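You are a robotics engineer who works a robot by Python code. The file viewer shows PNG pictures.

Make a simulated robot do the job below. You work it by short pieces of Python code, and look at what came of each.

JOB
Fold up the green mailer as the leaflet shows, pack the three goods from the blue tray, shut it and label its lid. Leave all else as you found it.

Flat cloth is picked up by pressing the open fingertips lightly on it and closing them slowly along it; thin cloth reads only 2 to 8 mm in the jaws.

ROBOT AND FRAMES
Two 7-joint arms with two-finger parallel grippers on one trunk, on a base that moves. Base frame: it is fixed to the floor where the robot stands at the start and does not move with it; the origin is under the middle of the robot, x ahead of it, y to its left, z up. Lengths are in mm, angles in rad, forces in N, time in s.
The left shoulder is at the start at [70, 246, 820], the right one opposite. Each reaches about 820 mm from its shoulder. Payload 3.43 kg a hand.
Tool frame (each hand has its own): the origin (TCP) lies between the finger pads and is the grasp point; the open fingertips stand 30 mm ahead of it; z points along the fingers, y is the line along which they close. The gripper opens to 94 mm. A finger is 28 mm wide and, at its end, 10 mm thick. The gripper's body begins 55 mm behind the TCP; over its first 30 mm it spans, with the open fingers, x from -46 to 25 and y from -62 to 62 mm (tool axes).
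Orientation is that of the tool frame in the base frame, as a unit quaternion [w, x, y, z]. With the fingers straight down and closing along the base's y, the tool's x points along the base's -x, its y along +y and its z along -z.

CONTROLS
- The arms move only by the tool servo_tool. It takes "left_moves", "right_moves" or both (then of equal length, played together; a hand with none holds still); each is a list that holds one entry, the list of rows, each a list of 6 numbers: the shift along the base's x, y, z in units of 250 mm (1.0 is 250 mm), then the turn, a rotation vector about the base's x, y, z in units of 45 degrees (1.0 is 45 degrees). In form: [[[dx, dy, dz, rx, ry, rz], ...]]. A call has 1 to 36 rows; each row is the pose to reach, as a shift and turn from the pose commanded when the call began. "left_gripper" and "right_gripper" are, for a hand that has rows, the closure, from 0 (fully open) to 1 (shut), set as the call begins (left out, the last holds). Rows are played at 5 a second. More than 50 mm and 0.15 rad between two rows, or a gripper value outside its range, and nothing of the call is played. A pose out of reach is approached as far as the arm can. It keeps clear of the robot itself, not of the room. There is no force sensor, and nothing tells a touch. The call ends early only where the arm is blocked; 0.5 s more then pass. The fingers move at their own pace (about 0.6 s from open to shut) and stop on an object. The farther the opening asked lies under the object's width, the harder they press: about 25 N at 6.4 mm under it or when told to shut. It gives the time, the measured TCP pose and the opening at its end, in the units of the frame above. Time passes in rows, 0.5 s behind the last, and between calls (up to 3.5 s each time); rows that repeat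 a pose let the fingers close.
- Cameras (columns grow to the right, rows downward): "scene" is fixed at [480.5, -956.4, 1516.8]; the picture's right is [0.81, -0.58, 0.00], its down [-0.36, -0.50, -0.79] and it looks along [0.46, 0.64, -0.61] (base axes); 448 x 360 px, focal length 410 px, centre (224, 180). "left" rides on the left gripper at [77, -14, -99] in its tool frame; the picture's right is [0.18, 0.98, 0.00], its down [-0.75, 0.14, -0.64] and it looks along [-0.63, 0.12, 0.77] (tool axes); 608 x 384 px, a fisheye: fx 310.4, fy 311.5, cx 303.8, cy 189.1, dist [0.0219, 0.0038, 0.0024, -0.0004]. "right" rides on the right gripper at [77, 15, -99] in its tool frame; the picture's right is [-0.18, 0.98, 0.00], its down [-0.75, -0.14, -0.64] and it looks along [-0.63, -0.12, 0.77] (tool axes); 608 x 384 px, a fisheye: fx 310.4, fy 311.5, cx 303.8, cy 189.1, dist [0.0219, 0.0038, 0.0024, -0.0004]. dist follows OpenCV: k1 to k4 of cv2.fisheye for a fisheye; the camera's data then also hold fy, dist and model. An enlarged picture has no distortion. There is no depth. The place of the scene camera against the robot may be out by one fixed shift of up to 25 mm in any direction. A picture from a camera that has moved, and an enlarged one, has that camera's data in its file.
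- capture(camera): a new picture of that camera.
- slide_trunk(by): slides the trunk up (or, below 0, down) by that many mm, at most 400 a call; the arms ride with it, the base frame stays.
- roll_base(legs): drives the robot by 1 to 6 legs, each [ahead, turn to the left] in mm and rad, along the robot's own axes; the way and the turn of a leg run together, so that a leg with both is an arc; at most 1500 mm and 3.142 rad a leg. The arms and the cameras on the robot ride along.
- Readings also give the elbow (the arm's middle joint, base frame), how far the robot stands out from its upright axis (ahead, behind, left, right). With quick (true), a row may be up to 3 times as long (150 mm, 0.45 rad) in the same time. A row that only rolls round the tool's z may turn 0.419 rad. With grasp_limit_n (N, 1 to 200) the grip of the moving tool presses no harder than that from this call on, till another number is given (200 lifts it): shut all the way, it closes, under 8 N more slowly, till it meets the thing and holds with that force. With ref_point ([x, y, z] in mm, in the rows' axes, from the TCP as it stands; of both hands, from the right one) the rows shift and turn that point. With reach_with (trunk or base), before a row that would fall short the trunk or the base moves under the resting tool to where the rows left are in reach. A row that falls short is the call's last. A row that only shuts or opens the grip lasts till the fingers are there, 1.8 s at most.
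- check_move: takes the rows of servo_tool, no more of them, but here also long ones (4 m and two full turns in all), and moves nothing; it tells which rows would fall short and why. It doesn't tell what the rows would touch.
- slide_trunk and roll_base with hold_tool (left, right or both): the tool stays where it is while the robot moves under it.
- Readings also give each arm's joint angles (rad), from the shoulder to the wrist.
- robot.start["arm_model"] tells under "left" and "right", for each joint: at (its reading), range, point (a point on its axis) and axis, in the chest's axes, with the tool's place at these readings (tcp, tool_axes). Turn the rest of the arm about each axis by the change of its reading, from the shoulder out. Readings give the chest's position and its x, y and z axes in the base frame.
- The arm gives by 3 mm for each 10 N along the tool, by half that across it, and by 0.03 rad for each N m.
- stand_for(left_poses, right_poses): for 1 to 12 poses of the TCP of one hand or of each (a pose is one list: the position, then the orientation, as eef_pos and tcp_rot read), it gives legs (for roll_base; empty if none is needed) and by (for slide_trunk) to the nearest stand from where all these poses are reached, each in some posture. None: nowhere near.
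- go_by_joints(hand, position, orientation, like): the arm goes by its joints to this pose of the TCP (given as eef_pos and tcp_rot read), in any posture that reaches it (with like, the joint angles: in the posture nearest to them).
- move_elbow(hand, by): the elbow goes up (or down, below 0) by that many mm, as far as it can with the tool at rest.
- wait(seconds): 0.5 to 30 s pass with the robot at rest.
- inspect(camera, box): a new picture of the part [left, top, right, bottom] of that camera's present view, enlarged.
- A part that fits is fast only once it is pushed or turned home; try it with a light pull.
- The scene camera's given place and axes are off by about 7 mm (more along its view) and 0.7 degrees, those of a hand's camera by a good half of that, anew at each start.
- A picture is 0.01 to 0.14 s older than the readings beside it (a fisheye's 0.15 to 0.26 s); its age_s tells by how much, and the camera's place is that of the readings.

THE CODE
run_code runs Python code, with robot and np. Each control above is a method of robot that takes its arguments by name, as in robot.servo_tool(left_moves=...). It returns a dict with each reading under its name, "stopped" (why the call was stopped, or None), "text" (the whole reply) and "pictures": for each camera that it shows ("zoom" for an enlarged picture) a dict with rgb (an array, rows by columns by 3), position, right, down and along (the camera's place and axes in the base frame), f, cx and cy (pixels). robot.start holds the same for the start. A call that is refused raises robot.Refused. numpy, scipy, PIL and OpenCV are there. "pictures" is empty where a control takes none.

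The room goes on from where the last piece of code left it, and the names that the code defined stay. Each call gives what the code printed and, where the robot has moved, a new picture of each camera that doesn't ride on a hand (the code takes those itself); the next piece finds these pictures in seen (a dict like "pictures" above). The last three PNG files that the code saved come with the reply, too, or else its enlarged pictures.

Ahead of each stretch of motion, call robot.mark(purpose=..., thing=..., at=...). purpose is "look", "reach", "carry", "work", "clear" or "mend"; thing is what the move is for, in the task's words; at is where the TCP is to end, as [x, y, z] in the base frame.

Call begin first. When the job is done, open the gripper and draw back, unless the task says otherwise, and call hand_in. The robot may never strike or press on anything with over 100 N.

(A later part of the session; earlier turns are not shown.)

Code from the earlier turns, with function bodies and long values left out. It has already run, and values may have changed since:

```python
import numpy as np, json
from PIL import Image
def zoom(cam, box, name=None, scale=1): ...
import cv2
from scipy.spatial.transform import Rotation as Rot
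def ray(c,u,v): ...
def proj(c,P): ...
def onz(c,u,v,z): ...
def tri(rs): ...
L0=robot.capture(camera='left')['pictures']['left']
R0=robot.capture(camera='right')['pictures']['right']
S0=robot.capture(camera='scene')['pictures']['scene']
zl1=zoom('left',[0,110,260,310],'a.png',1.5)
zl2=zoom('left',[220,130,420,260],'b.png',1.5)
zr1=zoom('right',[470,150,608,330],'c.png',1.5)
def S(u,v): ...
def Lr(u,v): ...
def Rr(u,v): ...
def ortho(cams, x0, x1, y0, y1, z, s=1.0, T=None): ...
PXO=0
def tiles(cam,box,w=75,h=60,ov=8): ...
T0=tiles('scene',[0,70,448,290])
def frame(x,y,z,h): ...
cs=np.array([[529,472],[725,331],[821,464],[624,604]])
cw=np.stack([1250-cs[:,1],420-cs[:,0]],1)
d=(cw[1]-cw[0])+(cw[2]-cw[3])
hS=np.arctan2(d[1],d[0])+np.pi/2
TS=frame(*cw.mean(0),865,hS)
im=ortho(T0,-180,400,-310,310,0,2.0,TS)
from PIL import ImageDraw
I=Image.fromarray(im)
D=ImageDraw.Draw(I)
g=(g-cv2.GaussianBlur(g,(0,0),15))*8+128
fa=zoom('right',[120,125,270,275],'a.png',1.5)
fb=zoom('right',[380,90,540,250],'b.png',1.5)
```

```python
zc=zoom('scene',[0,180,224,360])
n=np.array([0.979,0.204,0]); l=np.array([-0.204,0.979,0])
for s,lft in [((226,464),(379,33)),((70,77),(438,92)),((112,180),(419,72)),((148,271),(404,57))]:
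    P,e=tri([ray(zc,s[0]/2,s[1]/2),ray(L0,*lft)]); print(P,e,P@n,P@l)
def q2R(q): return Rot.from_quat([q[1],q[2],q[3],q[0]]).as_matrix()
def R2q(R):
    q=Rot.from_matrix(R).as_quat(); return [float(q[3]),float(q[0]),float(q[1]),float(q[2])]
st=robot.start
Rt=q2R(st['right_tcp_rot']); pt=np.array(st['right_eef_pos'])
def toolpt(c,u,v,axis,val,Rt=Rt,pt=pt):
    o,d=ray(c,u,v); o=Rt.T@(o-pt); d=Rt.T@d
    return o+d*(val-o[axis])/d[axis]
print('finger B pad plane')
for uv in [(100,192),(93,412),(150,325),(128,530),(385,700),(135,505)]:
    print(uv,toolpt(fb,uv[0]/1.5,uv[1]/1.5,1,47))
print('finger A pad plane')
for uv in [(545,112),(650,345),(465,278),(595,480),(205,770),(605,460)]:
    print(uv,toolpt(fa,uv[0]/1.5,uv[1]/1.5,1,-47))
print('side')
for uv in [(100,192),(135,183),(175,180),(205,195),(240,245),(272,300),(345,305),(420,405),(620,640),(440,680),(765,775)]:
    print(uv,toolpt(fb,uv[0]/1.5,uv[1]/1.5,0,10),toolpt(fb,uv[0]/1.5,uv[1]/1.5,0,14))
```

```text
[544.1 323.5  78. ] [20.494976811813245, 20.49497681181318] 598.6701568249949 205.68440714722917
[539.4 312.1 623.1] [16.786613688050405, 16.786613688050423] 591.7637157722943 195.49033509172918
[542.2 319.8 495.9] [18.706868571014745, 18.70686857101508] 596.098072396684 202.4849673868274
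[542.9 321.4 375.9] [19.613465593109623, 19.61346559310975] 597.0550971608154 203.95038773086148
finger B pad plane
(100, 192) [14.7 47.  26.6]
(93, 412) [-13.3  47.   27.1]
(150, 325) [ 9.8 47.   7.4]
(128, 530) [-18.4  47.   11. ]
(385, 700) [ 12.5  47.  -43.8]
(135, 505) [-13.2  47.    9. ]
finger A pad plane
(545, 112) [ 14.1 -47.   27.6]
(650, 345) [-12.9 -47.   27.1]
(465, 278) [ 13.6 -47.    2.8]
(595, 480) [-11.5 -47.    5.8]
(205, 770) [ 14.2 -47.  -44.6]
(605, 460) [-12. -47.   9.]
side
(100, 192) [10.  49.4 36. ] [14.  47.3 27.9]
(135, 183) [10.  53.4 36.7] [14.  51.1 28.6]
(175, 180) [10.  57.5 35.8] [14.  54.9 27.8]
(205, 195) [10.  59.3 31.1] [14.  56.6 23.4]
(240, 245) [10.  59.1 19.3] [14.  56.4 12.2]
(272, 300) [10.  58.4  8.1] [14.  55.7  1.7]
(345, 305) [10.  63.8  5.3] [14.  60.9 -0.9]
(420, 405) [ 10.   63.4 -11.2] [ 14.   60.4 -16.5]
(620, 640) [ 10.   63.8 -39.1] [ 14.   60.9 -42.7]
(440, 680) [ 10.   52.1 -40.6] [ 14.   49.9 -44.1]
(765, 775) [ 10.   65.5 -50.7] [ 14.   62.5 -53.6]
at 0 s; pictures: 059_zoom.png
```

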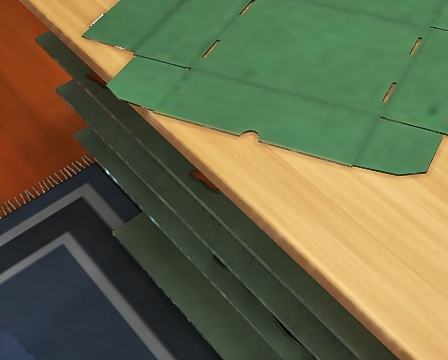

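```python
AM=robot.start['arm_model']
def fk(side,q,full=False):
    m=AM[side]; R=np.eye(3); t=np.zeros(3); pts=[];axs=[]
    for i in range(7):
        a=np.array(m['axis'][i]); a=a/np.linalg.norm(a); p=np.array(m['point'][i])
        pts.append(R@p+t); axs.append(R@a)
        Ri=Rot.from_rotvec(a*(q[i]-m['at'][i])).as_matrix()
        t=R@(p-Ri@p)+t; R=R@Ri
    P=R@np.array(m['tcp'])+t; Rt=R@np.array(m['tool_axes']).T
    return (P,Rt,np.array(pts),np.array(axs)) if full else (P,Rt)
def ik(side,P,Rd,q0,it=80):
    m=AM[side]; rg=np.array(m['range']); q=np.array(q0,float); mid=rg.mean(1); hw=(rg[:,1]-rg[:,0])/2
    for k in range(it):
        p,R,pts,axs=fk(side,q,True)
        e=np.r_[(P-p)/300,Rot.from_matrix(Rd@R.T).as_rotvec()]
        J=np.vstack([np.cross(axs,p-pts).T/300,axs.T])
        Ji=J.T@np.linalg.inv(J@J.T+1e-3*np.eye(6))
        g=-((q-mid)/hw)**5*0.1*(k<it-15)
        dq=Ji@e+(np.eye(7)-Ji@J)@g
        dq*=min(1,0.3/np.abs(dq).max())
        q=np.clip(q+dq,rg[:,0],rg[:,1])
    return q,np.linalg.norm(e[:3])*300,np.linalg.norm(e[3:]),np.min(np.minimum(q-rg[:,0],rg[:,1]-q)),np.linalg.svd(J)[1][-1],pts
def toolR(z,x):
    z=np.array(z,float); z/=np.linalg.norm(z); x=np.array(x,float); x=x-z*(x@z); x/=np.linalg.norm(x)
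    return np.stack([x,np.cross(z,x),z],1)
np.set_printoptions(precision=2,suppress=True,linewidth=160)
print(fk('left',AM['left']['at'],True)[2])
for sh in [950,1050,1150,1250]:
    print('shoulder z',sh)
    for side,P,R in [('right',[360,-70,895],toolR([0,0,-1],[0.4,-0.9,0])),('left',[500,70,895],toolR([0,0,-1],[-0.4,0.9,0])),('left',[600,200,895],toolR([0,0,-1],[-1,0,0])),('left',[450,100,1050],toolR([1,-1,0],[0,0,1])),('right',[450,-100,1100],toolR([1,0.3,-0.5],[0,0,1])),('right',[420,-110,895],toolR([0,0,-1],[-1,0,0]))]:
        q,ep,er,mg,sv,pts=ik(side,np.array(P)-[-12.7,0,sh+3],R,AM[side]['at'])
        print(side,q,round(ep,1),round(er,2),'margin',round(mg,2),'sv',round(sv,3),'elbow',pts[3]+[-12.7,0,sh])
```

```text
[[ 83.5 177.2  -4.2]
 [ 83.5 246.5  -4.3]
 [128.4 231.6  68.6]
 [254.3 183.4 222.8]
 [334.6 148.6 291.3]
 [523.3  56.9 379. ]
 [521.6  56.9 324.1]]
shoulder z 950
right [ 2.51  0.56  1.11  2.1  -0.38 -1.58 -0.26] 0.0 0.0 margin 0.42 sv 0.453 elbow [ 238.15 -376.44 1145.13]
left [ 2.41  0.32  0.92  1.57 -0.3  -1.59  0.21] 0.0 0.0 margin 0.56 sv 0.37 elbow [ 276.68  313.96 1140.09]
left [ 2.42  0.22  0.45  1.2  -0.   -1.58  0.8 ] 0.0 0.0 margin 0.55 sv 0.285 elbow [ 283.28  296.38 1138.27]
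left [ 2.97  1.04  0.38  2.49  2.86 -0.32 -0.56] 68.6 0.14 margin 0.0 sv 0.284 elbow [ 127.61  490.41 1094.06]
right [ 2.97  0.26  0.29  2.51  0.68 -0.88  3.  ] 354.9 1.42 margin 0.0 sv 0.411 elbow [ 152.3  -311.05 1217.59]
right [ 2.7   0.45  0.76  1.96 -0.26 -1.43  1.32] 0.0 0.0 margin 0.26 sv 0.422 elbow [ 208.79 -352.29 1179.06]
shoulder z 1050
right [ 2.64  0.28  0.75  2.19 -0.46 -1.01 -0.58] 0.0 0.0 margin 0.32 sv 0.412 elbow [ 229.74 -305.96 1282.19]
left [ 2.33  0.24  0.77  1.66 -0.45 -1.27  0.11] 0.0 0.0 margin 0.64 sv 0.373 elbow [ 296.21  296.68 1222.89]
left [ 2.3   0.19  0.38  1.31 -0.1  -1.28  0.7 ] 0.0 0.0 margin 0.59 sv 0.307 elbow [ 304.64  291.26 1213.14]
left [ 2.82  1.06  0.33  2.51  2.62 -0.6  -0.43] 14.2 0.03 margin 0.0 sv 0.235 elbow [ 147.6   494.18 1177.93]
right [2.47 0.99 1.26 2.45 0.75 1.29 1.04] 0.0 0.0 margin 0.06 sv 0.364 elbow [ 194.05 -472.15 1181.6 ]
right [ 2.71  0.15  0.5   2.05 -0.22 -0.94  0.99] 0.0 0.0 margin 0.26 sv 0.413 elbow [ 219.56 -275.87 1294.22]
shoulder z 1150
right [ 2.56 -0.08  0.54  2.18 -0.41 -0.54 -0.85] 0.0 0.0 margin 0.32 sv 0.387 elbow [ 253.31 -207.27 1369.21]
left [ 2.18  0.14  0.64  1.65 -0.57 -0.99  0.04] 0.0 0.0 margin 0.54 sv 0.355 elbow [ 324.01  268.95 1287.46]
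left [ 2.12  0.15  0.32  1.29 -0.17 -1.05  0.62] 0.0 0.0 margin 0.55 sv 0.305 elbow [ 332.49  279.66 1268.7 ]
left [ 2.15  1.19  0.6   2.47  2.39 -0.7  -0.58] 0.0 0.0 margin 0.04 sv 0.23 elbow [ 187.28  509.45 1190.56]
right [ 2.97 -0.28  0.43  2.51  2.86 -0.65  0.7 ] 132.9 0.42 margin 0.0 sv 0.267 elbow [ 149.42 -154.46 1410.66]
right [ 2.53 -0.09  0.37  2.04 -0.16 -0.58  0.77] 0.0 0.0 margin 0.32 sv 0.41 elbow [ 263.24 -210.69 1361.3 ]
shoulder z 1250
right [ 2.31 -0.34  0.39  2.05 -0.36 -0.25 -1.01] 0.0 0.0 margin 0.06 sv 0.38 elbow [ 291.35 -139.68 1403.15]
left [ 1.95  0.05  0.56  1.53 -0.71 -0.81  0.03] 0.0 0.0 margin 0.45 sv 0.323 elbow [ 350.43  245.14 1326.38]
left [ 1.88  0.1   0.29  1.15 -0.21 -0.9   0.56] 0.0 0.0 margin 0.5 sv 0.28 elbow [ 355.54  267.31 1302.16]
left [ 1.47  1.17  0.98  2.29  2.08 -0.77 -0.53] 0.0 0.0 margin 0.23 sv 0.245 elbow [ 203.44  503.55 1213.45]
right [ 0.24  0.68  2.42  2.51  2.86 -1.57 -1.94] 101.8 0.72 margin 0.0 sv 0.374 elbow [ 152.99 -424.32 1030.85]
right [ 2.25 -0.26  0.25  1.92 -0.05 -0.34  0.57] 0.0 0.0 margin 0.14 sv 0.405 elbow [ 307.87 -164.57 1393.71]
at 0 s; pictures: none, as the robot has not moved
```

```python
im=ortho([R0,L0],-300,1100,-1400,500,0,0.6)
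I=Image.fromarray(im);D=ImageDraw.Draw(I)
def px(x,y): return ((500-y)*0.6,(1100-x)*0.6)
for c in [(0,0),(302,-346)]:
    a=px(c[0]+280,c[1]+280);b=px(c[0]-280,c[1]-280);D.ellipse([a,b],outline=(255,255,0))
a=px(480,-956);D.ellipse([a[0]-5,a[1]-5,a[0]+5,a[1]+5],fill=(255,0,255))
I.save('a.png')
zoom('right',[0,0,260,384],'b.png',1.5)
# leaflet corners
for s,lf in [((411,263),None),((250,177),None)]:
    print(onz(S0,*s,865))
```

```text
[1119.84 -721.59  865.  ]
[1031.13 -300.67  865.  ]
at 0 s; pictures: a.png, b.png
```

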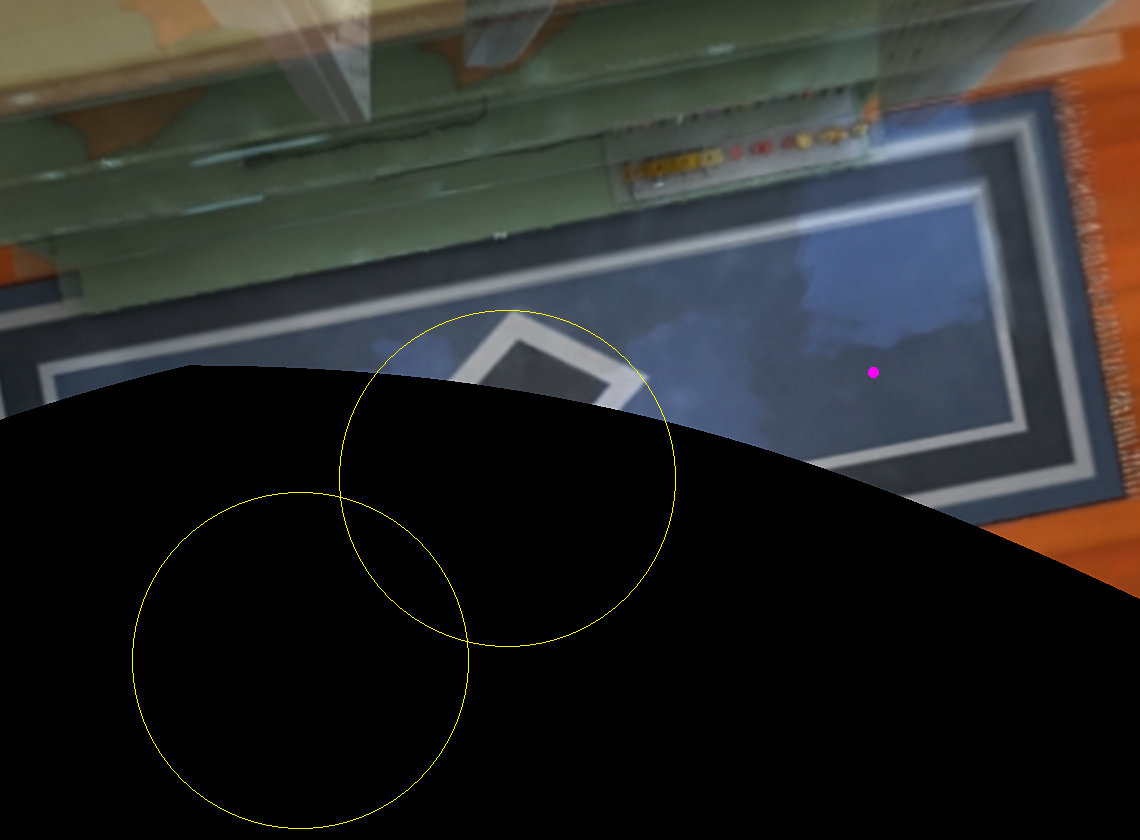

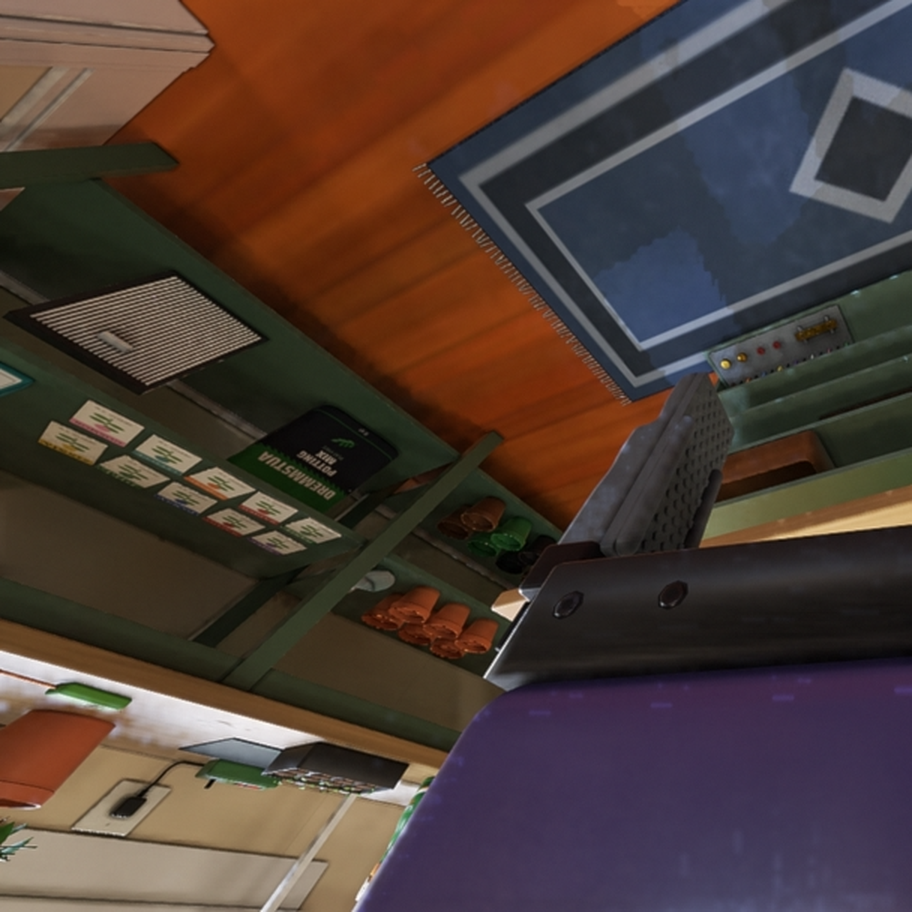

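```python
from scipy.optimize import least_squares
def simlegs(legs,p=(0,0,0)):
    x,y,h=p
    for s,a in legs:
        c=s*np.sinc(a/2/np.pi); x+=c*np.cos(h+a/2); y+=c*np.sin(h+a/2); h+=a
    return np.array([x,y,h])
def legs_to(p0,p1,s1=90,s3=90,a0=-1,s0=300):
    f=lambda v:[[s1,v[0]],[v[1],0],[s3,p1[2]-p0[2]-v[0]]]
    s=least_squares(lambda v:(simlegs(f(v),p0)-p1)[:2],[a0,s0]); return [[float(a),float(b)] for a,b in f(s.x)]
legs=legs_to((0,0,0),np.array([298,-346,0.204])); print(legs)
LAST={}
def show(r):
    global LAST
    LAST=r
    print('t',r['time_s'],'stopped:',r['stopped'])
    for s in ('left','right'):
        print(' ',s,r[s+'_eef_pos'],r[s+'_tcp_rot'],r[s+'_finger_gap'],np.array(r[s+'_joint angles']))
robot.mark(purpose='reach',thing='green mailer',at=[760,-190,1032])
r=robot.slide_trunk(by=200,hold_tool='both'); show(r)
r=robot.roll_base(legs=legs); show(r); print(r['text'])
```

```text
[[90.0, -1.0659228086992463], [305.3868181581032, 0.0], [90.0, 1.2699228086992462]]
t 3.4 stopped: None
  left [483.4, 56.2, 1031.2] [0.002, 0.0, 1.0, 0.001] 93.8 [ 2.75 -0.13  0.41  1.44  0.42 -1.55  0.9 ]
  right [407.5, -420.1, 1042.1] [0.001, 0.0, 1.0, 0.0] 94.3 [ 2.85 -0.2  -0.68  1.75  0.8  -1.55 -0.27]
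t 11.5 stopped: None
  left [760.9, -197.0, 1035.4] [-0.002, -0.097, 0.995, 0.002] 93.8 [ 2.81 -0.13  0.42  1.49  0.43 -1.56  0.91]
  right [778.8, -680.0, 1046.5] [0.0, -0.098, 0.995, 0.002] 94.3 [ 2.9  -0.22 -0.69  1.8   0.79 -1.55 -0.29]
time_s: 11.5
left_eef_pos: [760.9, -197.0, 1035.4]
left_tcp_rot: [-0.002, -0.097, 0.995, 0.002]
left_finger_gap: 93.8
left_joint angles: [2.812, -0.127, 0.424, 1.487, 0.431, -1.559, 0.908]
left_elbow: [442.2, -115.5, 1278.1]
right_eef_pos: [778.8, -680.0, 1046.5]
right_tcp_rot: [0.0, -0.098, 0.995, 0.002]
right_finger_gap: 94.3
right_joint angles: [2.901, -0.218, -0.695, 1.799, 0.791, -1.555, -0.293]
right_elbow: [492.3, -515.1, 1291.1]
trunk travel left (down, up): [-598.0, 242.0]
robot x, y, heading: [297.7, -346.3, 0.196]
stands out: [547.0, 272.0, 309.0, 482.0]
chest position: [294.8, -347.6, 1024.4]
chest axes: [[0.9808, 0.195, -0.0001], [-0.195, 0.9808, 0.0002], [0.0002, -0.0002, 1.0]]
at 11 s; pictures: scene
```

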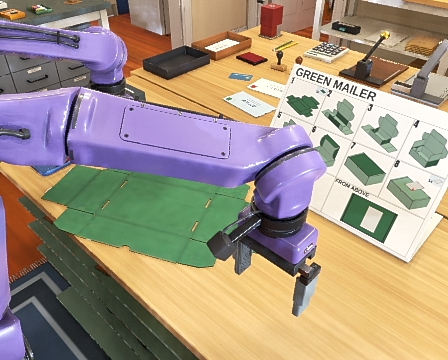

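```python
def cap(side,name=None,scale=1.5):
    p=robot.capture(camera=side)['pictures'][side]
    if name:
        im=Image.fromarray(p['rgb']); im.resize((int(im.width*scale),int(im.height*scale)),Image.LANCZOS).save(name)
    return p
L1=cap('left','a.png',2); R1=cap('right','b.png',2)
st1=LAST
zoom('scene',[180,110,350,330],'c.png',2)
```

```text
at 11 s; pictures: a.png, b.png, c.png
```

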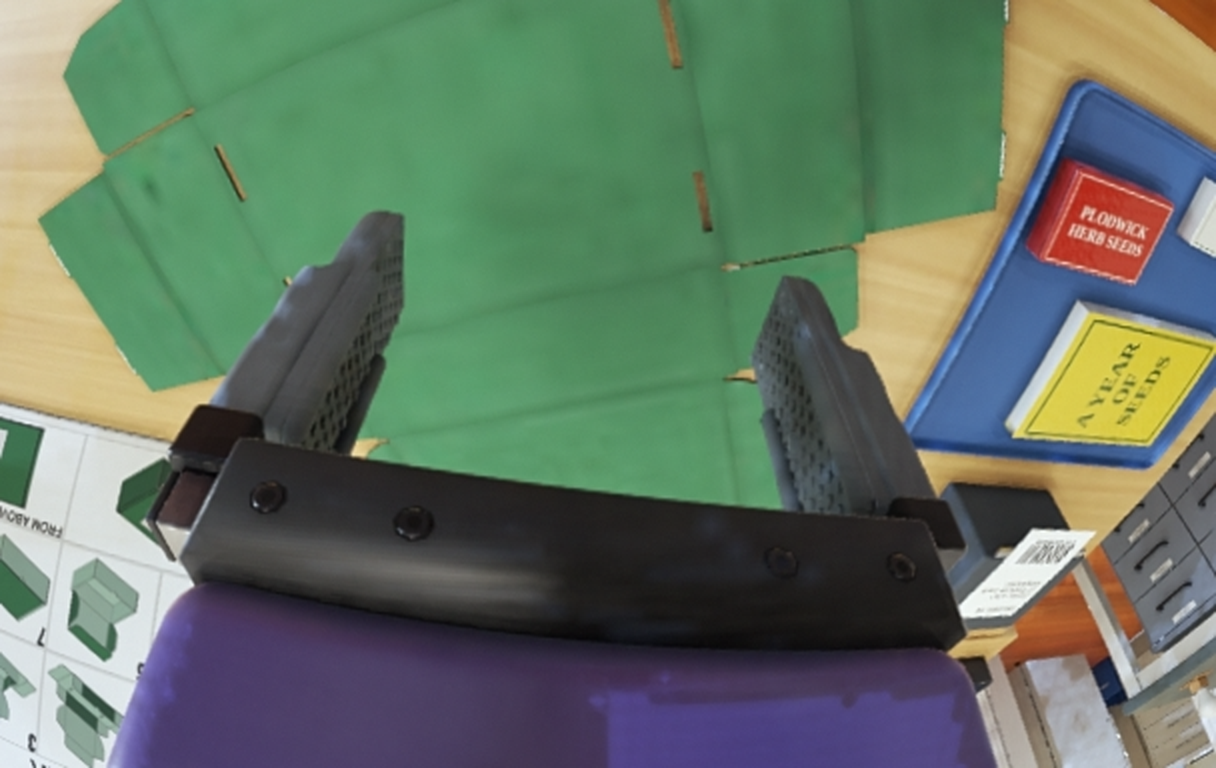

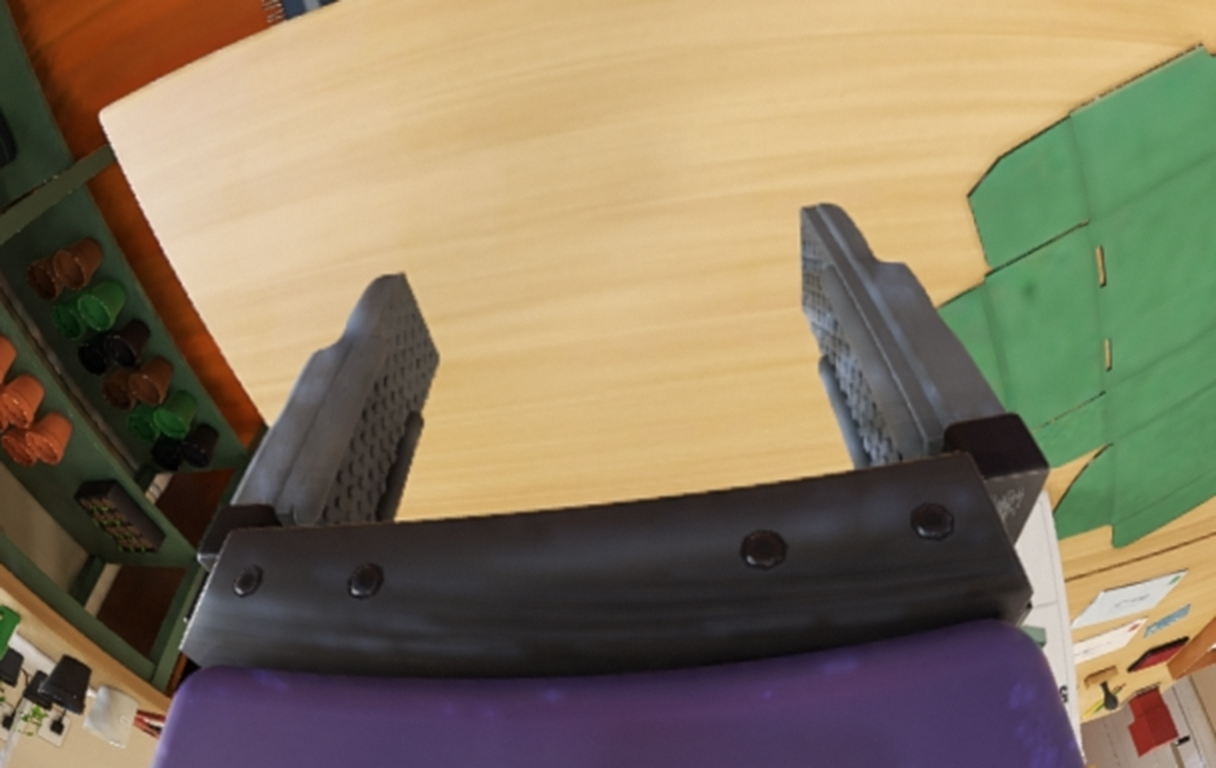

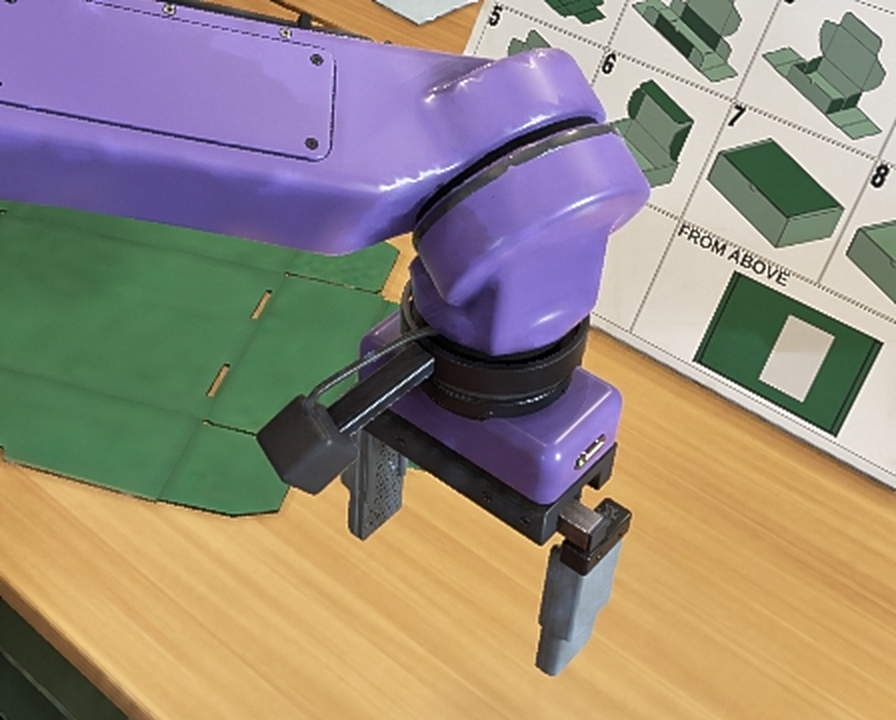

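```python
def green(im):
    f=im.astype(np.float32); return (f[...,1]-f[...,0])/(f.sum(2)+30)
def gmask(im): return np.clip((green(im)-0.02)/0.08,0,1)
def htiles(side,boxes):
    return [zoom(side,b) for b in boxes]
L1z=htiles('left',[[10,20,140,150],[10,90,140,220],[300,0,430,130],[330,90,460,220],[420,20,550,150],[140,170,240,270]])
R1z=htiles('right',[[470,20,608,160],[470,110,608,280]])
tmpl=ortho(T0,-180,400,-310,310,0,2.0,TS)
feat=[(60,650),(60,948),(221,640),(221,960),(229,1073),(229,522),(380,635),(380,962),(386,682),(386,745),(386,850),(386,914),(850,682),(850,745),(850,850),(850,914),(860,635),(860,962),(1008,1075),(1008,524),(1017,640),(1017,960),(1177,651),(1177,948),(618,1095),(264,236),(398,183),(842,183),(392,486),(848,486)]
fb_=np.array([[400-r/2,310-c/2,0] for c,r in feat])
views={'L0':('left',[zl1],robot.start),'L0b':('left',[zl2],robot.start),'R0':('right',[zr1],robot.start),'L1':('left',L1z,st1),'R1':('right',R1z,st1)}
TG=frame(792,-258,865,hS)
ims=[]
for k,(s,cs,stt) in views.items():
    if k=='L0b': continue
    o=ortho(cs,-180,400,-310,310,0,1.0,TG); ims.append(o)
Image.fromarray(np.vstack([np.hstack(ims[:2]),np.hstack(ims[2:])])).save('a.png')
```

```text
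at 11 s; pictures: a.png
```

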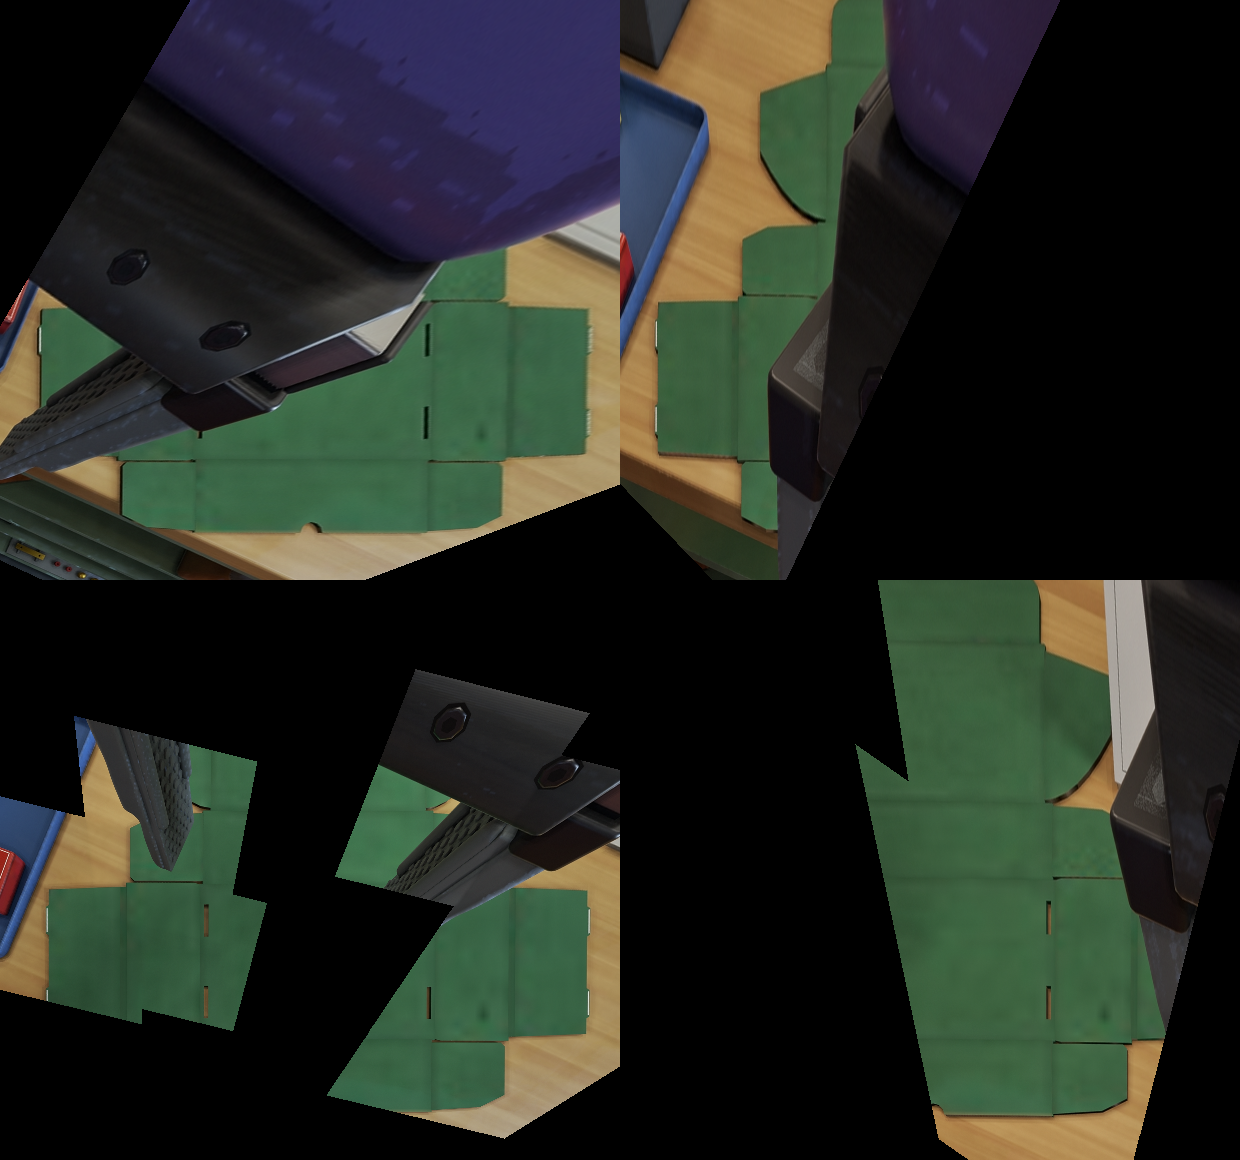

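```python
def feat_img(im):
    g=gmask(im); v=im[...,1].astype(np.float32); med=np.median(v[g>0.9]) if (g>0.9).any() else 100
    return (g*np.clip((v/med-0.35)/0.3,0,1)).astype(np.float32)
tf=feat_img(tmpl)
vis={'L0':[0,4,7,10,11,12,13,14,15,16,17,18,20,21,22,23,24,3],'R0':[0,1,2,3,4,5,25,26],'L1':[0,2,6,8,9,10,11,14,15,17,18,21,22,23,20],'R1':[12,13,14,15,16,17,18,21,27,29]}
obs=[]
dbg=[]
for k,idx in vis.items():
    s,cs,stt=views[k]
    o=ortho(cs,-180,400,-310,310,0,2.0,TG); of=feat_img(o); I=Image.fromarray(o); D=ImageDraw.Draw(I)
    for i in idx:
        c,r=feat[i]; h=22; m=44
        t=tf[r-h:r+h,c-h:c+h]; c0=max(c-h-m,0); r0=max(r-h-m,0)
        sc=cv2.matchTemplate(of[r0:r+h+m,c0:c+h+m],t,cv2.TM_CCOEFF_NORMED)
        _,mx,_,loc=cv2.minMaxLoc(sc); cc=c0+loc[0]+h; rr=r0+loc[1]+h
        P=TG[:3,:3]@np.array([400-rr/2,310-cc/2,0])+TG[:3,3]
        if mx>0.6:
            obs.append((k,i,P)); D.ellipse([cc-4,rr-4,cc+4,rr+4],outline=(255,0,0))
        print(k,i,round(mx,2),(cc-c)/2,(rr-r)/2,end=' | ')
    dbg.append(np.array(I.resize((620,580))))
Image.fromarray(np.vstack([np.hstack(dbg[:2]),np.hstack(dbg[2:])])).save('a.png')
```

```text
L0 0 0.99 11.5 -16.0 | L0 4 0.98 8.0 -21.5 | L0 7 0.95 5.0 -20.0 | L0 10 0.19 6.0 2.0 | L0 11 0.75 6.0 -15.5 | L0 12 0.59 2.0 3.0 | L0 13 0.87 1.5 -18.0 | L0 14 0.85 1.5 -18.0 | L0 15 0.85 0.5 -19.5 | L0 16 0.28 22.0 -18.5 | L0 17 0.95 -1.0 -19.5 | L0 18 1.0 6.5 -9.5 | L0 20 0.97 -0.5 -15.5 | L0 21 1.0 18.0 -7.5 | L0 22 0.99 -1.5 -16.0 | L0 23 0.99 -4.0 -21.0 | L0 24 1.0 -9.5 -1.0 | L0 3 0.84 8.0 -19.5 | R0 0 1.0 8.0 -22.0 | R0 1 1.0 -0.5 -0.5 | R0 2 0.94 7.5 -21.0 | R0 3 1.0 -8.0 -10.0 | R0 4 1.0 7.0 -20.0 | R0 5 0.99 8.0 -22.0 | R0 25 0.94 8.0 -22.0 | R0 26 0.96 7.5 -22.0 | L1 0 0.99 18.5 -16.0 | L1 2 0.98 15.0 -15.5 | L1 6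 0.94 12.5 -15.5 | L1 8 0.98 12.5 -16.0 | L1 9 0.97 12.5 -17.0 | L1 10 0.97 12.5 -18.5 | L1 11 0.64 12.5 -22.0 | L1 14 0.95 4.0 -18.0 | L1 15 0.98 3.5 -19.5 | L1 17 0.94 2.5 -20.0 | L1 18 1.0 4.0 -6.5 | L1 21 0.96 0.5 -20.0 | L1 22 0.99 -1.0 -15.0 | L1 23 1.0 -19.0 -6.5 | L1 20 0.72 22.0 -14.0 | R1 12 0.97 3.5 -19.5 | R1 13 0.96 3.5 -19.5 | R1 14 0.99 3.5 -18.5 | R1 15 0.99 3.5 -18.5 | R1 16 0.92 3.5 -19.5 | R1 17 0.97 3.5 -18.5 | R1 18 1.0 3.5 -2.0 | R1 21 1.0 9.5 -3.0 | R1 27 0.95 4.0 -22.0 | R1 29 0.97 3.5 -21.0 |
at 11 s; pictures: a.png
```

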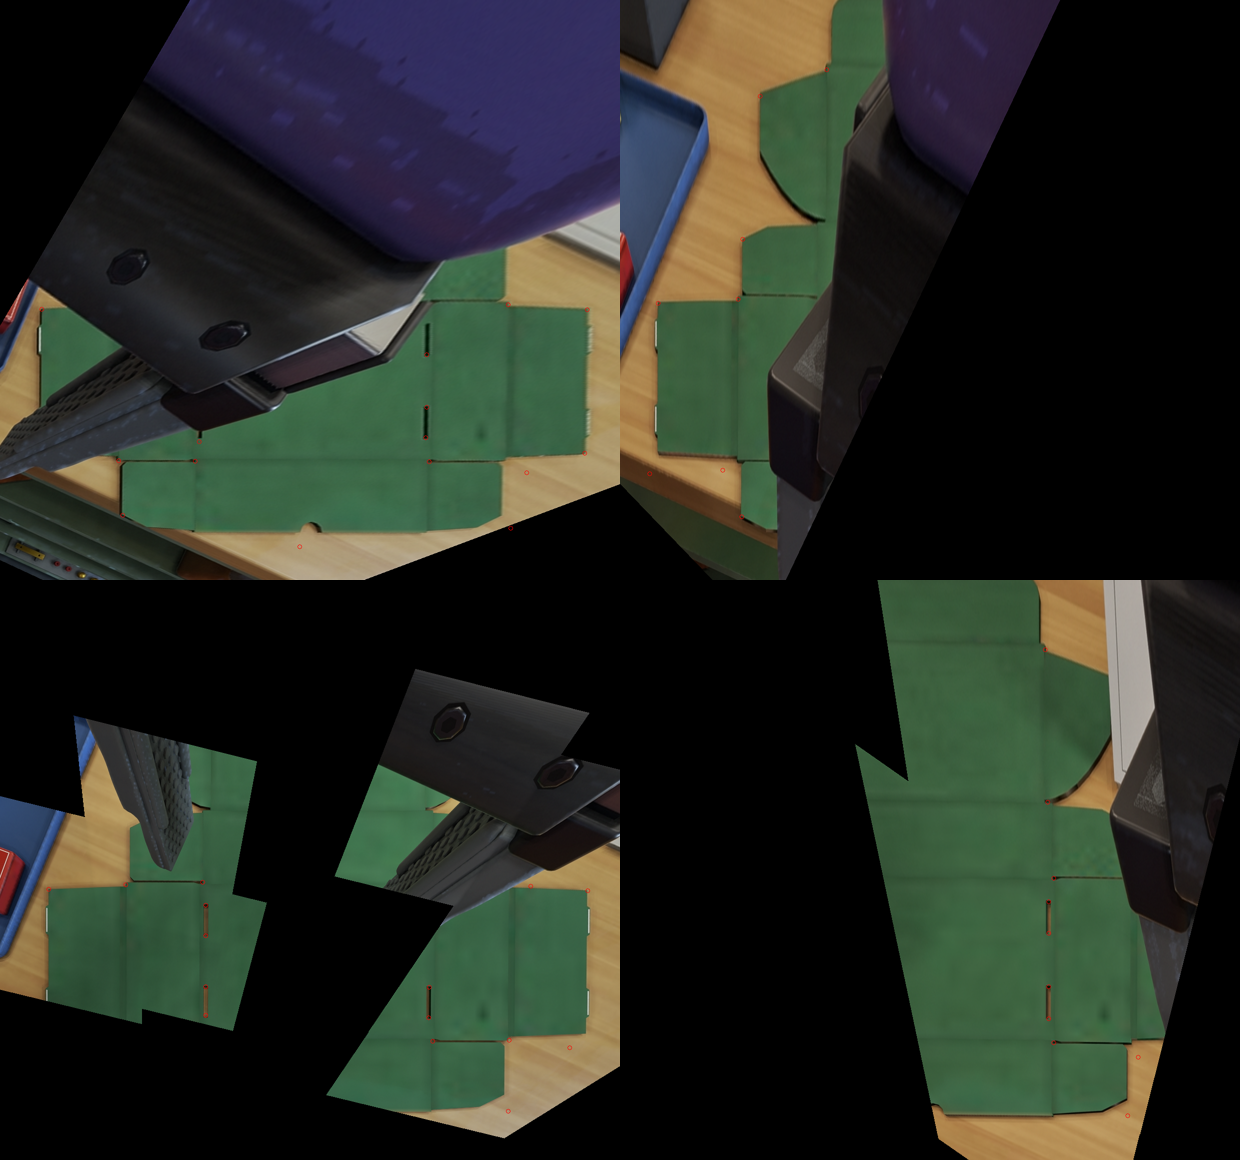

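```python
TG=TG@frame(19,-6,0,0)
def match(k,cs,idx,TG,m=26,thr=0.06):
    out=[]
    o=ortho(cs,-180,400,-310,310,0,2.0,TG); of=feat_img(o)
    for i in idx:
        c,r=feat[i]; h=22
        t=tf[r-h:r+h,c-h:c+h]; c0=max(c-h-m,0); r0=max(r-h-m,0)
        sc=cv2.matchTemplate(of[r0:r+h+m,c0:c+h+m],t,cv2.TM_SQDIFF)/t.size
        mn,_,loc,_=cv2.minMaxLoc(sc); cc=c0+loc[0]+h; rr=r0+loc[1]+h
        P=TG[:3,:3]@np.array([400-rr/2,310-cc/2,0])+TG[:3,3]
        if mn<min(thr,0.45*t.var()): out.append((k,i,P))
    return out
obs=[]
for k,idx in vis.items(): obs+=match(k,views[k][1],idx,TG)
print(len(obs))
def corr_hand(c,stt,side,p):
    Rt=q2R(stt[side+'_tcp_rot']); 
    dR=Rt@Rot.from_rotvec(p[3:]).as_matrix()@Rt.T
    return np.array(c['position'])+Rt@p[:3],dR
def solveBA(obs,extra=None):
    ids=sorted(set(i for _,i,_ in obs))
    Sp=np.array(S0['position'])
    dS={i:(TS[:3,:3]@fb_[i]+TS[:3,3]-Sp) for i in range(len(feat))}
    def pts(v):
        o=Sp+v[0:3]; R=Rot.from_rotvec(v[3:6]).as_matrix()
        out={}
        for i in dS:
            d=R@dS[i]; out[i]=o+d*(v[18]-o[2])/d[2]
        return out
    def res(v):
        P=pts(v); r=[]
        for k,i,Q in obs:
            s,cs,stt=views[k]; p=v[6:12] if s=='left' else v[12:18]
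            o,dR=corr_hand(cs[0],stt,s,p); d=dR@(Q-cs[0]['position']); X=o+d*(v[18]-o[2])/d[2]
            r+=list((X-P[i])[:2]/0.8)
        r+=list(v[0:3]/13)+list(v[3:6]/0.008)+list(v[6:9]/2.5)+list(v[9:12]/0.005)+list(v[12:15]/2.5)+list(v[15:18]/0.005)
        if extra: r+=extra(v)
        return np.array(r)
    s=least_squares(res,np.r_[np.zeros(18),860],loss='soft_l1',x_scale=np.r_[[10]*3,[.01]*3,[3]*3,[.005]*3,[3]*3,[.005]*3,5])
    return s,pts(s.x)
s,PP=solveBA(obs)
v=s.x; print('scene',v[:3],np.degrees(v[3:6]),'L',v[6:9],np.degrees(v[9:12]),'R',v[12:15],np.degrees(v[15:18]),'z',v[18])
print('rms',np.sqrt(np.mean(s.fun[:2*len(obs)]**2))*0.8, 'sd',np.sqrt(np.diag(np.linalg.inv(s.jac.T@s.jac))))
def boxfit(PP):
    A=fb_[:,:2]; B=np.array([PP[i][:2] for i in range(len(feat))])
    M=cv2.estimateAffinePartial2D(A.astype(np.float32),B.astype(np.float32),method=cv2.LMEDS)[0]
    return M,np.hypot(M[0,0],M[1,0]),np.arctan2(M[1,0],M[0,0])
M,sc,hh=boxfit(PP); print(M,sc,np.degrees(hh))
```

```text
44
scene [ 25.28   9.24 -12.09] [-0.04 -0.29 -0.29] L [ 1.29  0.46 -3.05] [0.05 0.4  0.09] R [-0.6  -0.69  1.75] [0.58 0.01 0.04] z 861.1386442511082
rms 0.6571904735603811 sd [3.51 2.71 3.92 0.   0.   0.   1.92 1.89 3.26 0.   0.   0.   2.1  2.09 2.88 0.   0.   0.   3.16]
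[[   0.81   -0.57  811.15]
 [   0.57    0.81 -255.34]] 0.989055907754272 35.45259522796497
at 11 s; pictures: none, as the robot has not moved
```

```python
la=zoom('left',[160,95,240,175]); lb=zoom('left',[350,125,430,205])
ra=zoom('right',[165,125,245,205]); rb=zoom('right',[370,90,450,170])
Image.fromarray(np.vstack([np.hstack([la['rgb'],lb['rgb']]),np.hstack([ra['rgb'],rb['rgb']])])).save('a.png')
sf=zoom('scene',[228,250,318,322],'b.png',2)
```

```text
at 11 s; pictures: a.png, b.png
```

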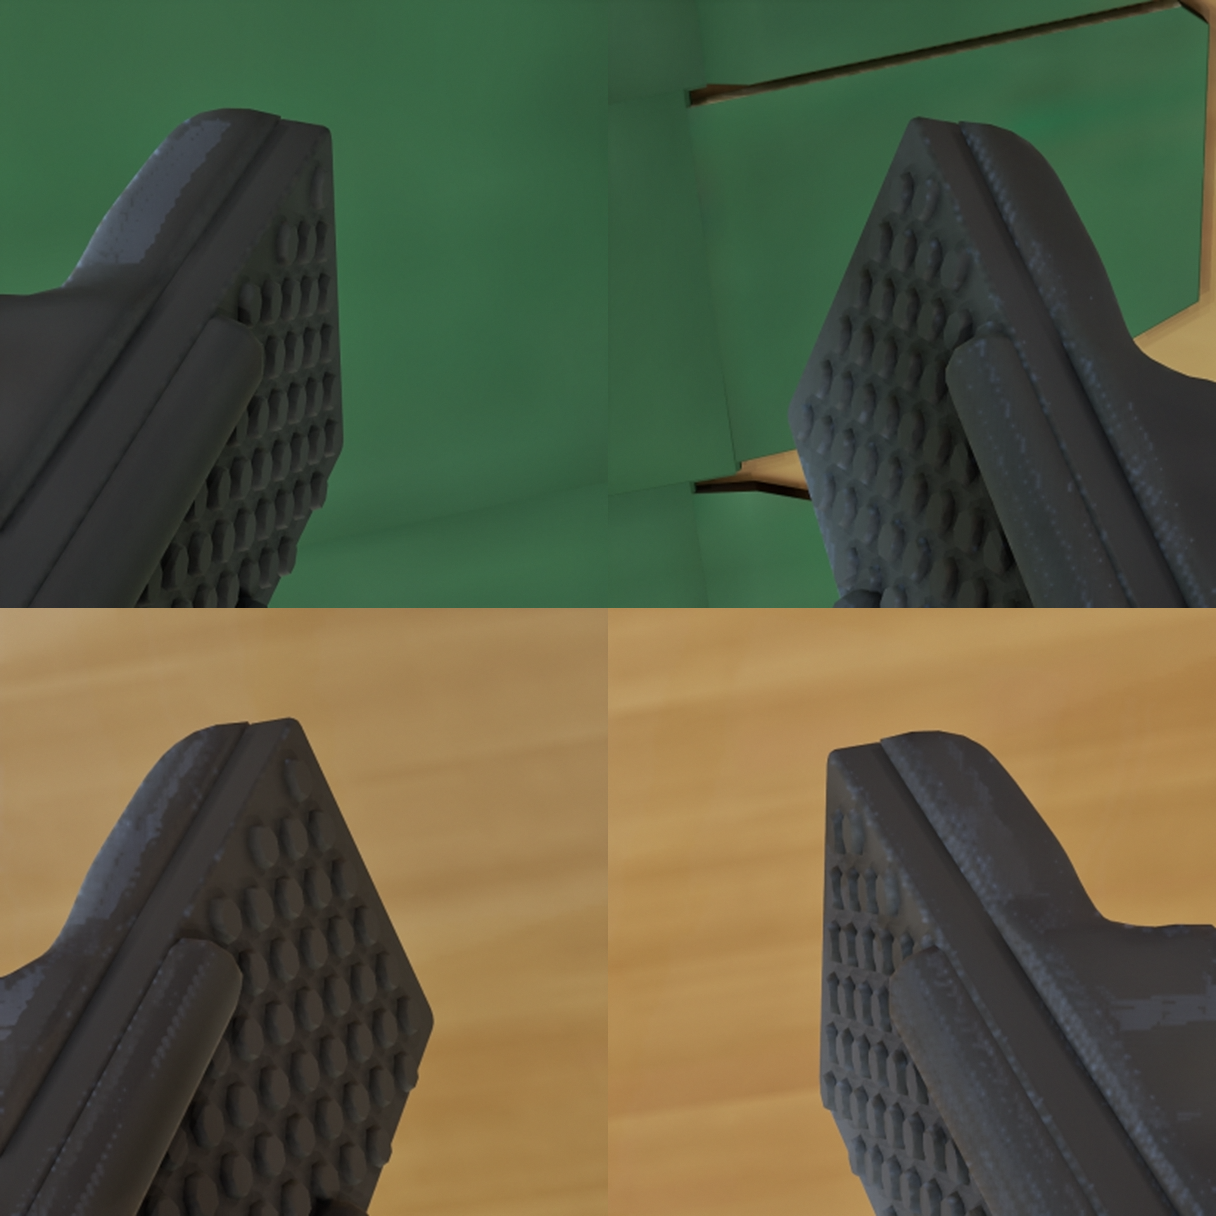

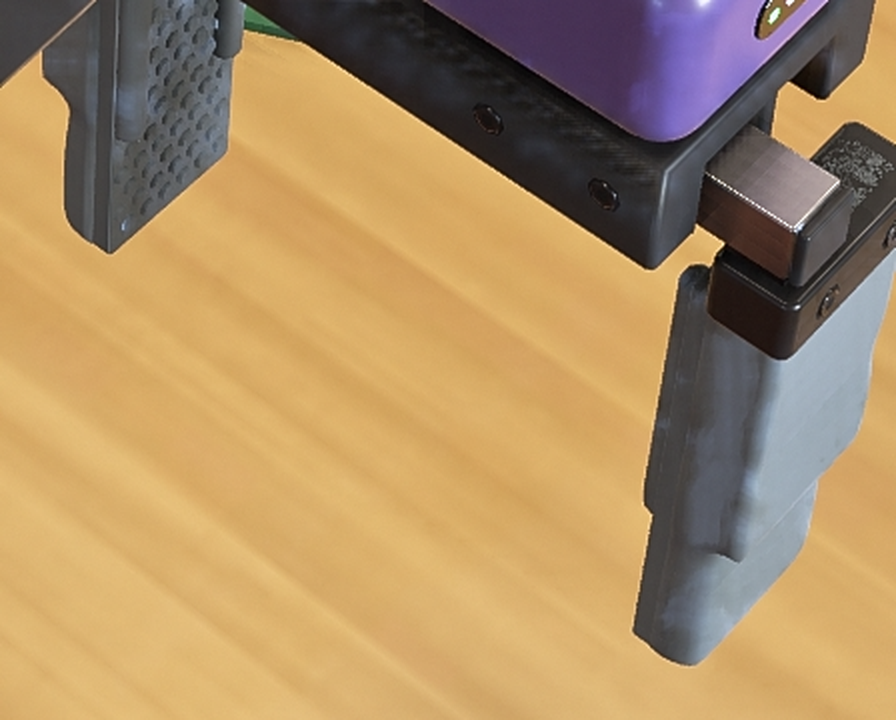

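```python
tipobs=[('left',la,(330,128),(1,-1)),('left',la,(343,445),(-1,-1)),('left',lb,(914-608,116),(1,1)),('left',lb,(789-608,415),(-1,1)),
('right',ra,(297,717-608),(1,-1)),('right',ra,(434,1021-608),(-1,-1)),('right',rb,(828-608,751-608),(1,1)),('right',rb,(820-608,1103-608),(-1,1))]
tipS=[((110/2,253/2),(1,1)),((229/2,153/2),(-1,1)),((633/2,632/2),(1,-1))]
def solveBA2(obs,zprior=None):
    Sp=np.array(S0['position'])
    dS={i:(TS[:3,:3]@fb_[i]+TS[:3,3]-Sp) for i in range(len(feat))}
    def pts(v):
        o=Sp+v[0:3]; R=Rot.from_rotvec(v[3:6]).as_matrix(); out={}
        for i in dS:
            d=R@dS[i]; out[i]=o+d*(v[18]-o[2])/d[2]
        return out
    def res(v):
        P=pts(v); r=[]
        for k,i,Q in obs:
            s,cs,stt=views[k]; p=v[6:12] if s=='left' else v[12:18]
            o,dR=corr_hand(cs[0],stt,s,p); d=dR@(Q-cs[0]['position']); X=o+d*(v[18]-o[2])/d[2]
            r+=list((X-P[i])[:2]/0.8)
        for s,c,uv,sg in tipobs:
            p=v[6:12] if s=='left' else v[12:18]
            o,dR=corr_hand(c,st1,s,p); d=dR@ray(c,*uv)[1]
            X=np.array(st1[s+'_eef_pos'])+q2R(st1[s+'_tcp_rot'])@[sg[0]*v[19],sg[1]*v[20],v[21]]
            r+=list(np.cross(X-o,d)/0.3)
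        for uv,sg in tipS:
            X=np.array(st1['right_eef_pos'])+q2R(st1['right_tcp_rot'])@[sg[0]*v[19],sg[1]*v[20],v[21]]
            r+=list(np.cross(X-Sp-v[:3],Rot.from_rotvec(v[3:6]).as_matrix()@ray(sf,*uv)[1])/1.0)
        r+=list(v[0:3]/13)+list(v[3:6]/0.008)+list(v[6:9]/2.5)+list(v[9:12]/0.005)+list(v[12:15]/2.5)+list(v[15:18]/0.005)
        r+=[(v[19]-13.8)/0.3,(v[20]-48)/1,(v[21]-29.5)/1]
        if zprior: r+=[(v[18]-zprior)/0.3]
        return np.array(r)
    s=least_squares(res,np.r_[np.zeros(18),860,14,48,30],loss='soft_l1',x_scale=np.r_[[10]*3,[.01]*3,[3]*3,[.005]*3,[3]*3,[.005]*3,5,1,1,1])
    v=s.x; print('scene',v[:3],np.degrees(v[3:6]),'L',v[6:9],np.degrees(v[9:12]),'R',v[12:15],np.degrees(v[15:18]),'z',v[18],'tip',v[19:])
    print('rms',np.sqrt(np.mean(s.fun[:2*len(obs)]**2))*0.8, 'sd',np.sqrt(np.diag(np.linalg.inv(s.jac.T@s.jac))))
    return s,pts(s.x)
s,PP=solveBA2(obs); CAL=s.x
print(s.fun[2*len(obs):])
M,sc,hh=boxfit(PP); print(M,sc,np.degrees(hh))
```

```text
scene [ 22.86  11.5  -13.04] [ 0.01 -0.28 -0.32] L [ 3.06  3.24 -3.29] [0.04 0.4  0.17] R [1.08 1.27 1.07] [ 0.57  0.07 -0.01] z 861.2551074633465 tip [13.72 47.56 29.58]
rms 0.654530749087597 sd [1.96 0.99 2.51 0.   0.   0.   0.8  0.3  1.47 0.   0.   0.   0.82 0.43 1.35 0.   0.   0.   1.43 0.17 0.44 0.95]
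[-0.04 -0.97  0.15 -0.02  0.77 -0.12 -0.15 -0.22 -0.18  0.23  0.12  0.21  0.41  0.33  0.11 -0.2   0.29 -0.26 -0.32  0.79  0.13  0.63 -2.82 -0.67  0.15 -0.16
 -0.02 -0.33  0.04 -0.17 -0.24 -0.33 -0.28  1.76  0.88 -1.    0.03 -0.62 -0.7   1.22  1.3  -1.32  0.13  1.4   0.59  0.43  0.51  0.43  2.    0.24 -0.02 -0.26
 -0.44  0.08]
[[   0.81   -0.57  808.91]
 [   0.57    0.81 -253.  ]] 0.9890675500541372 35.388519796328545
at 11 s; pictures: none, as the robot has not moved
```

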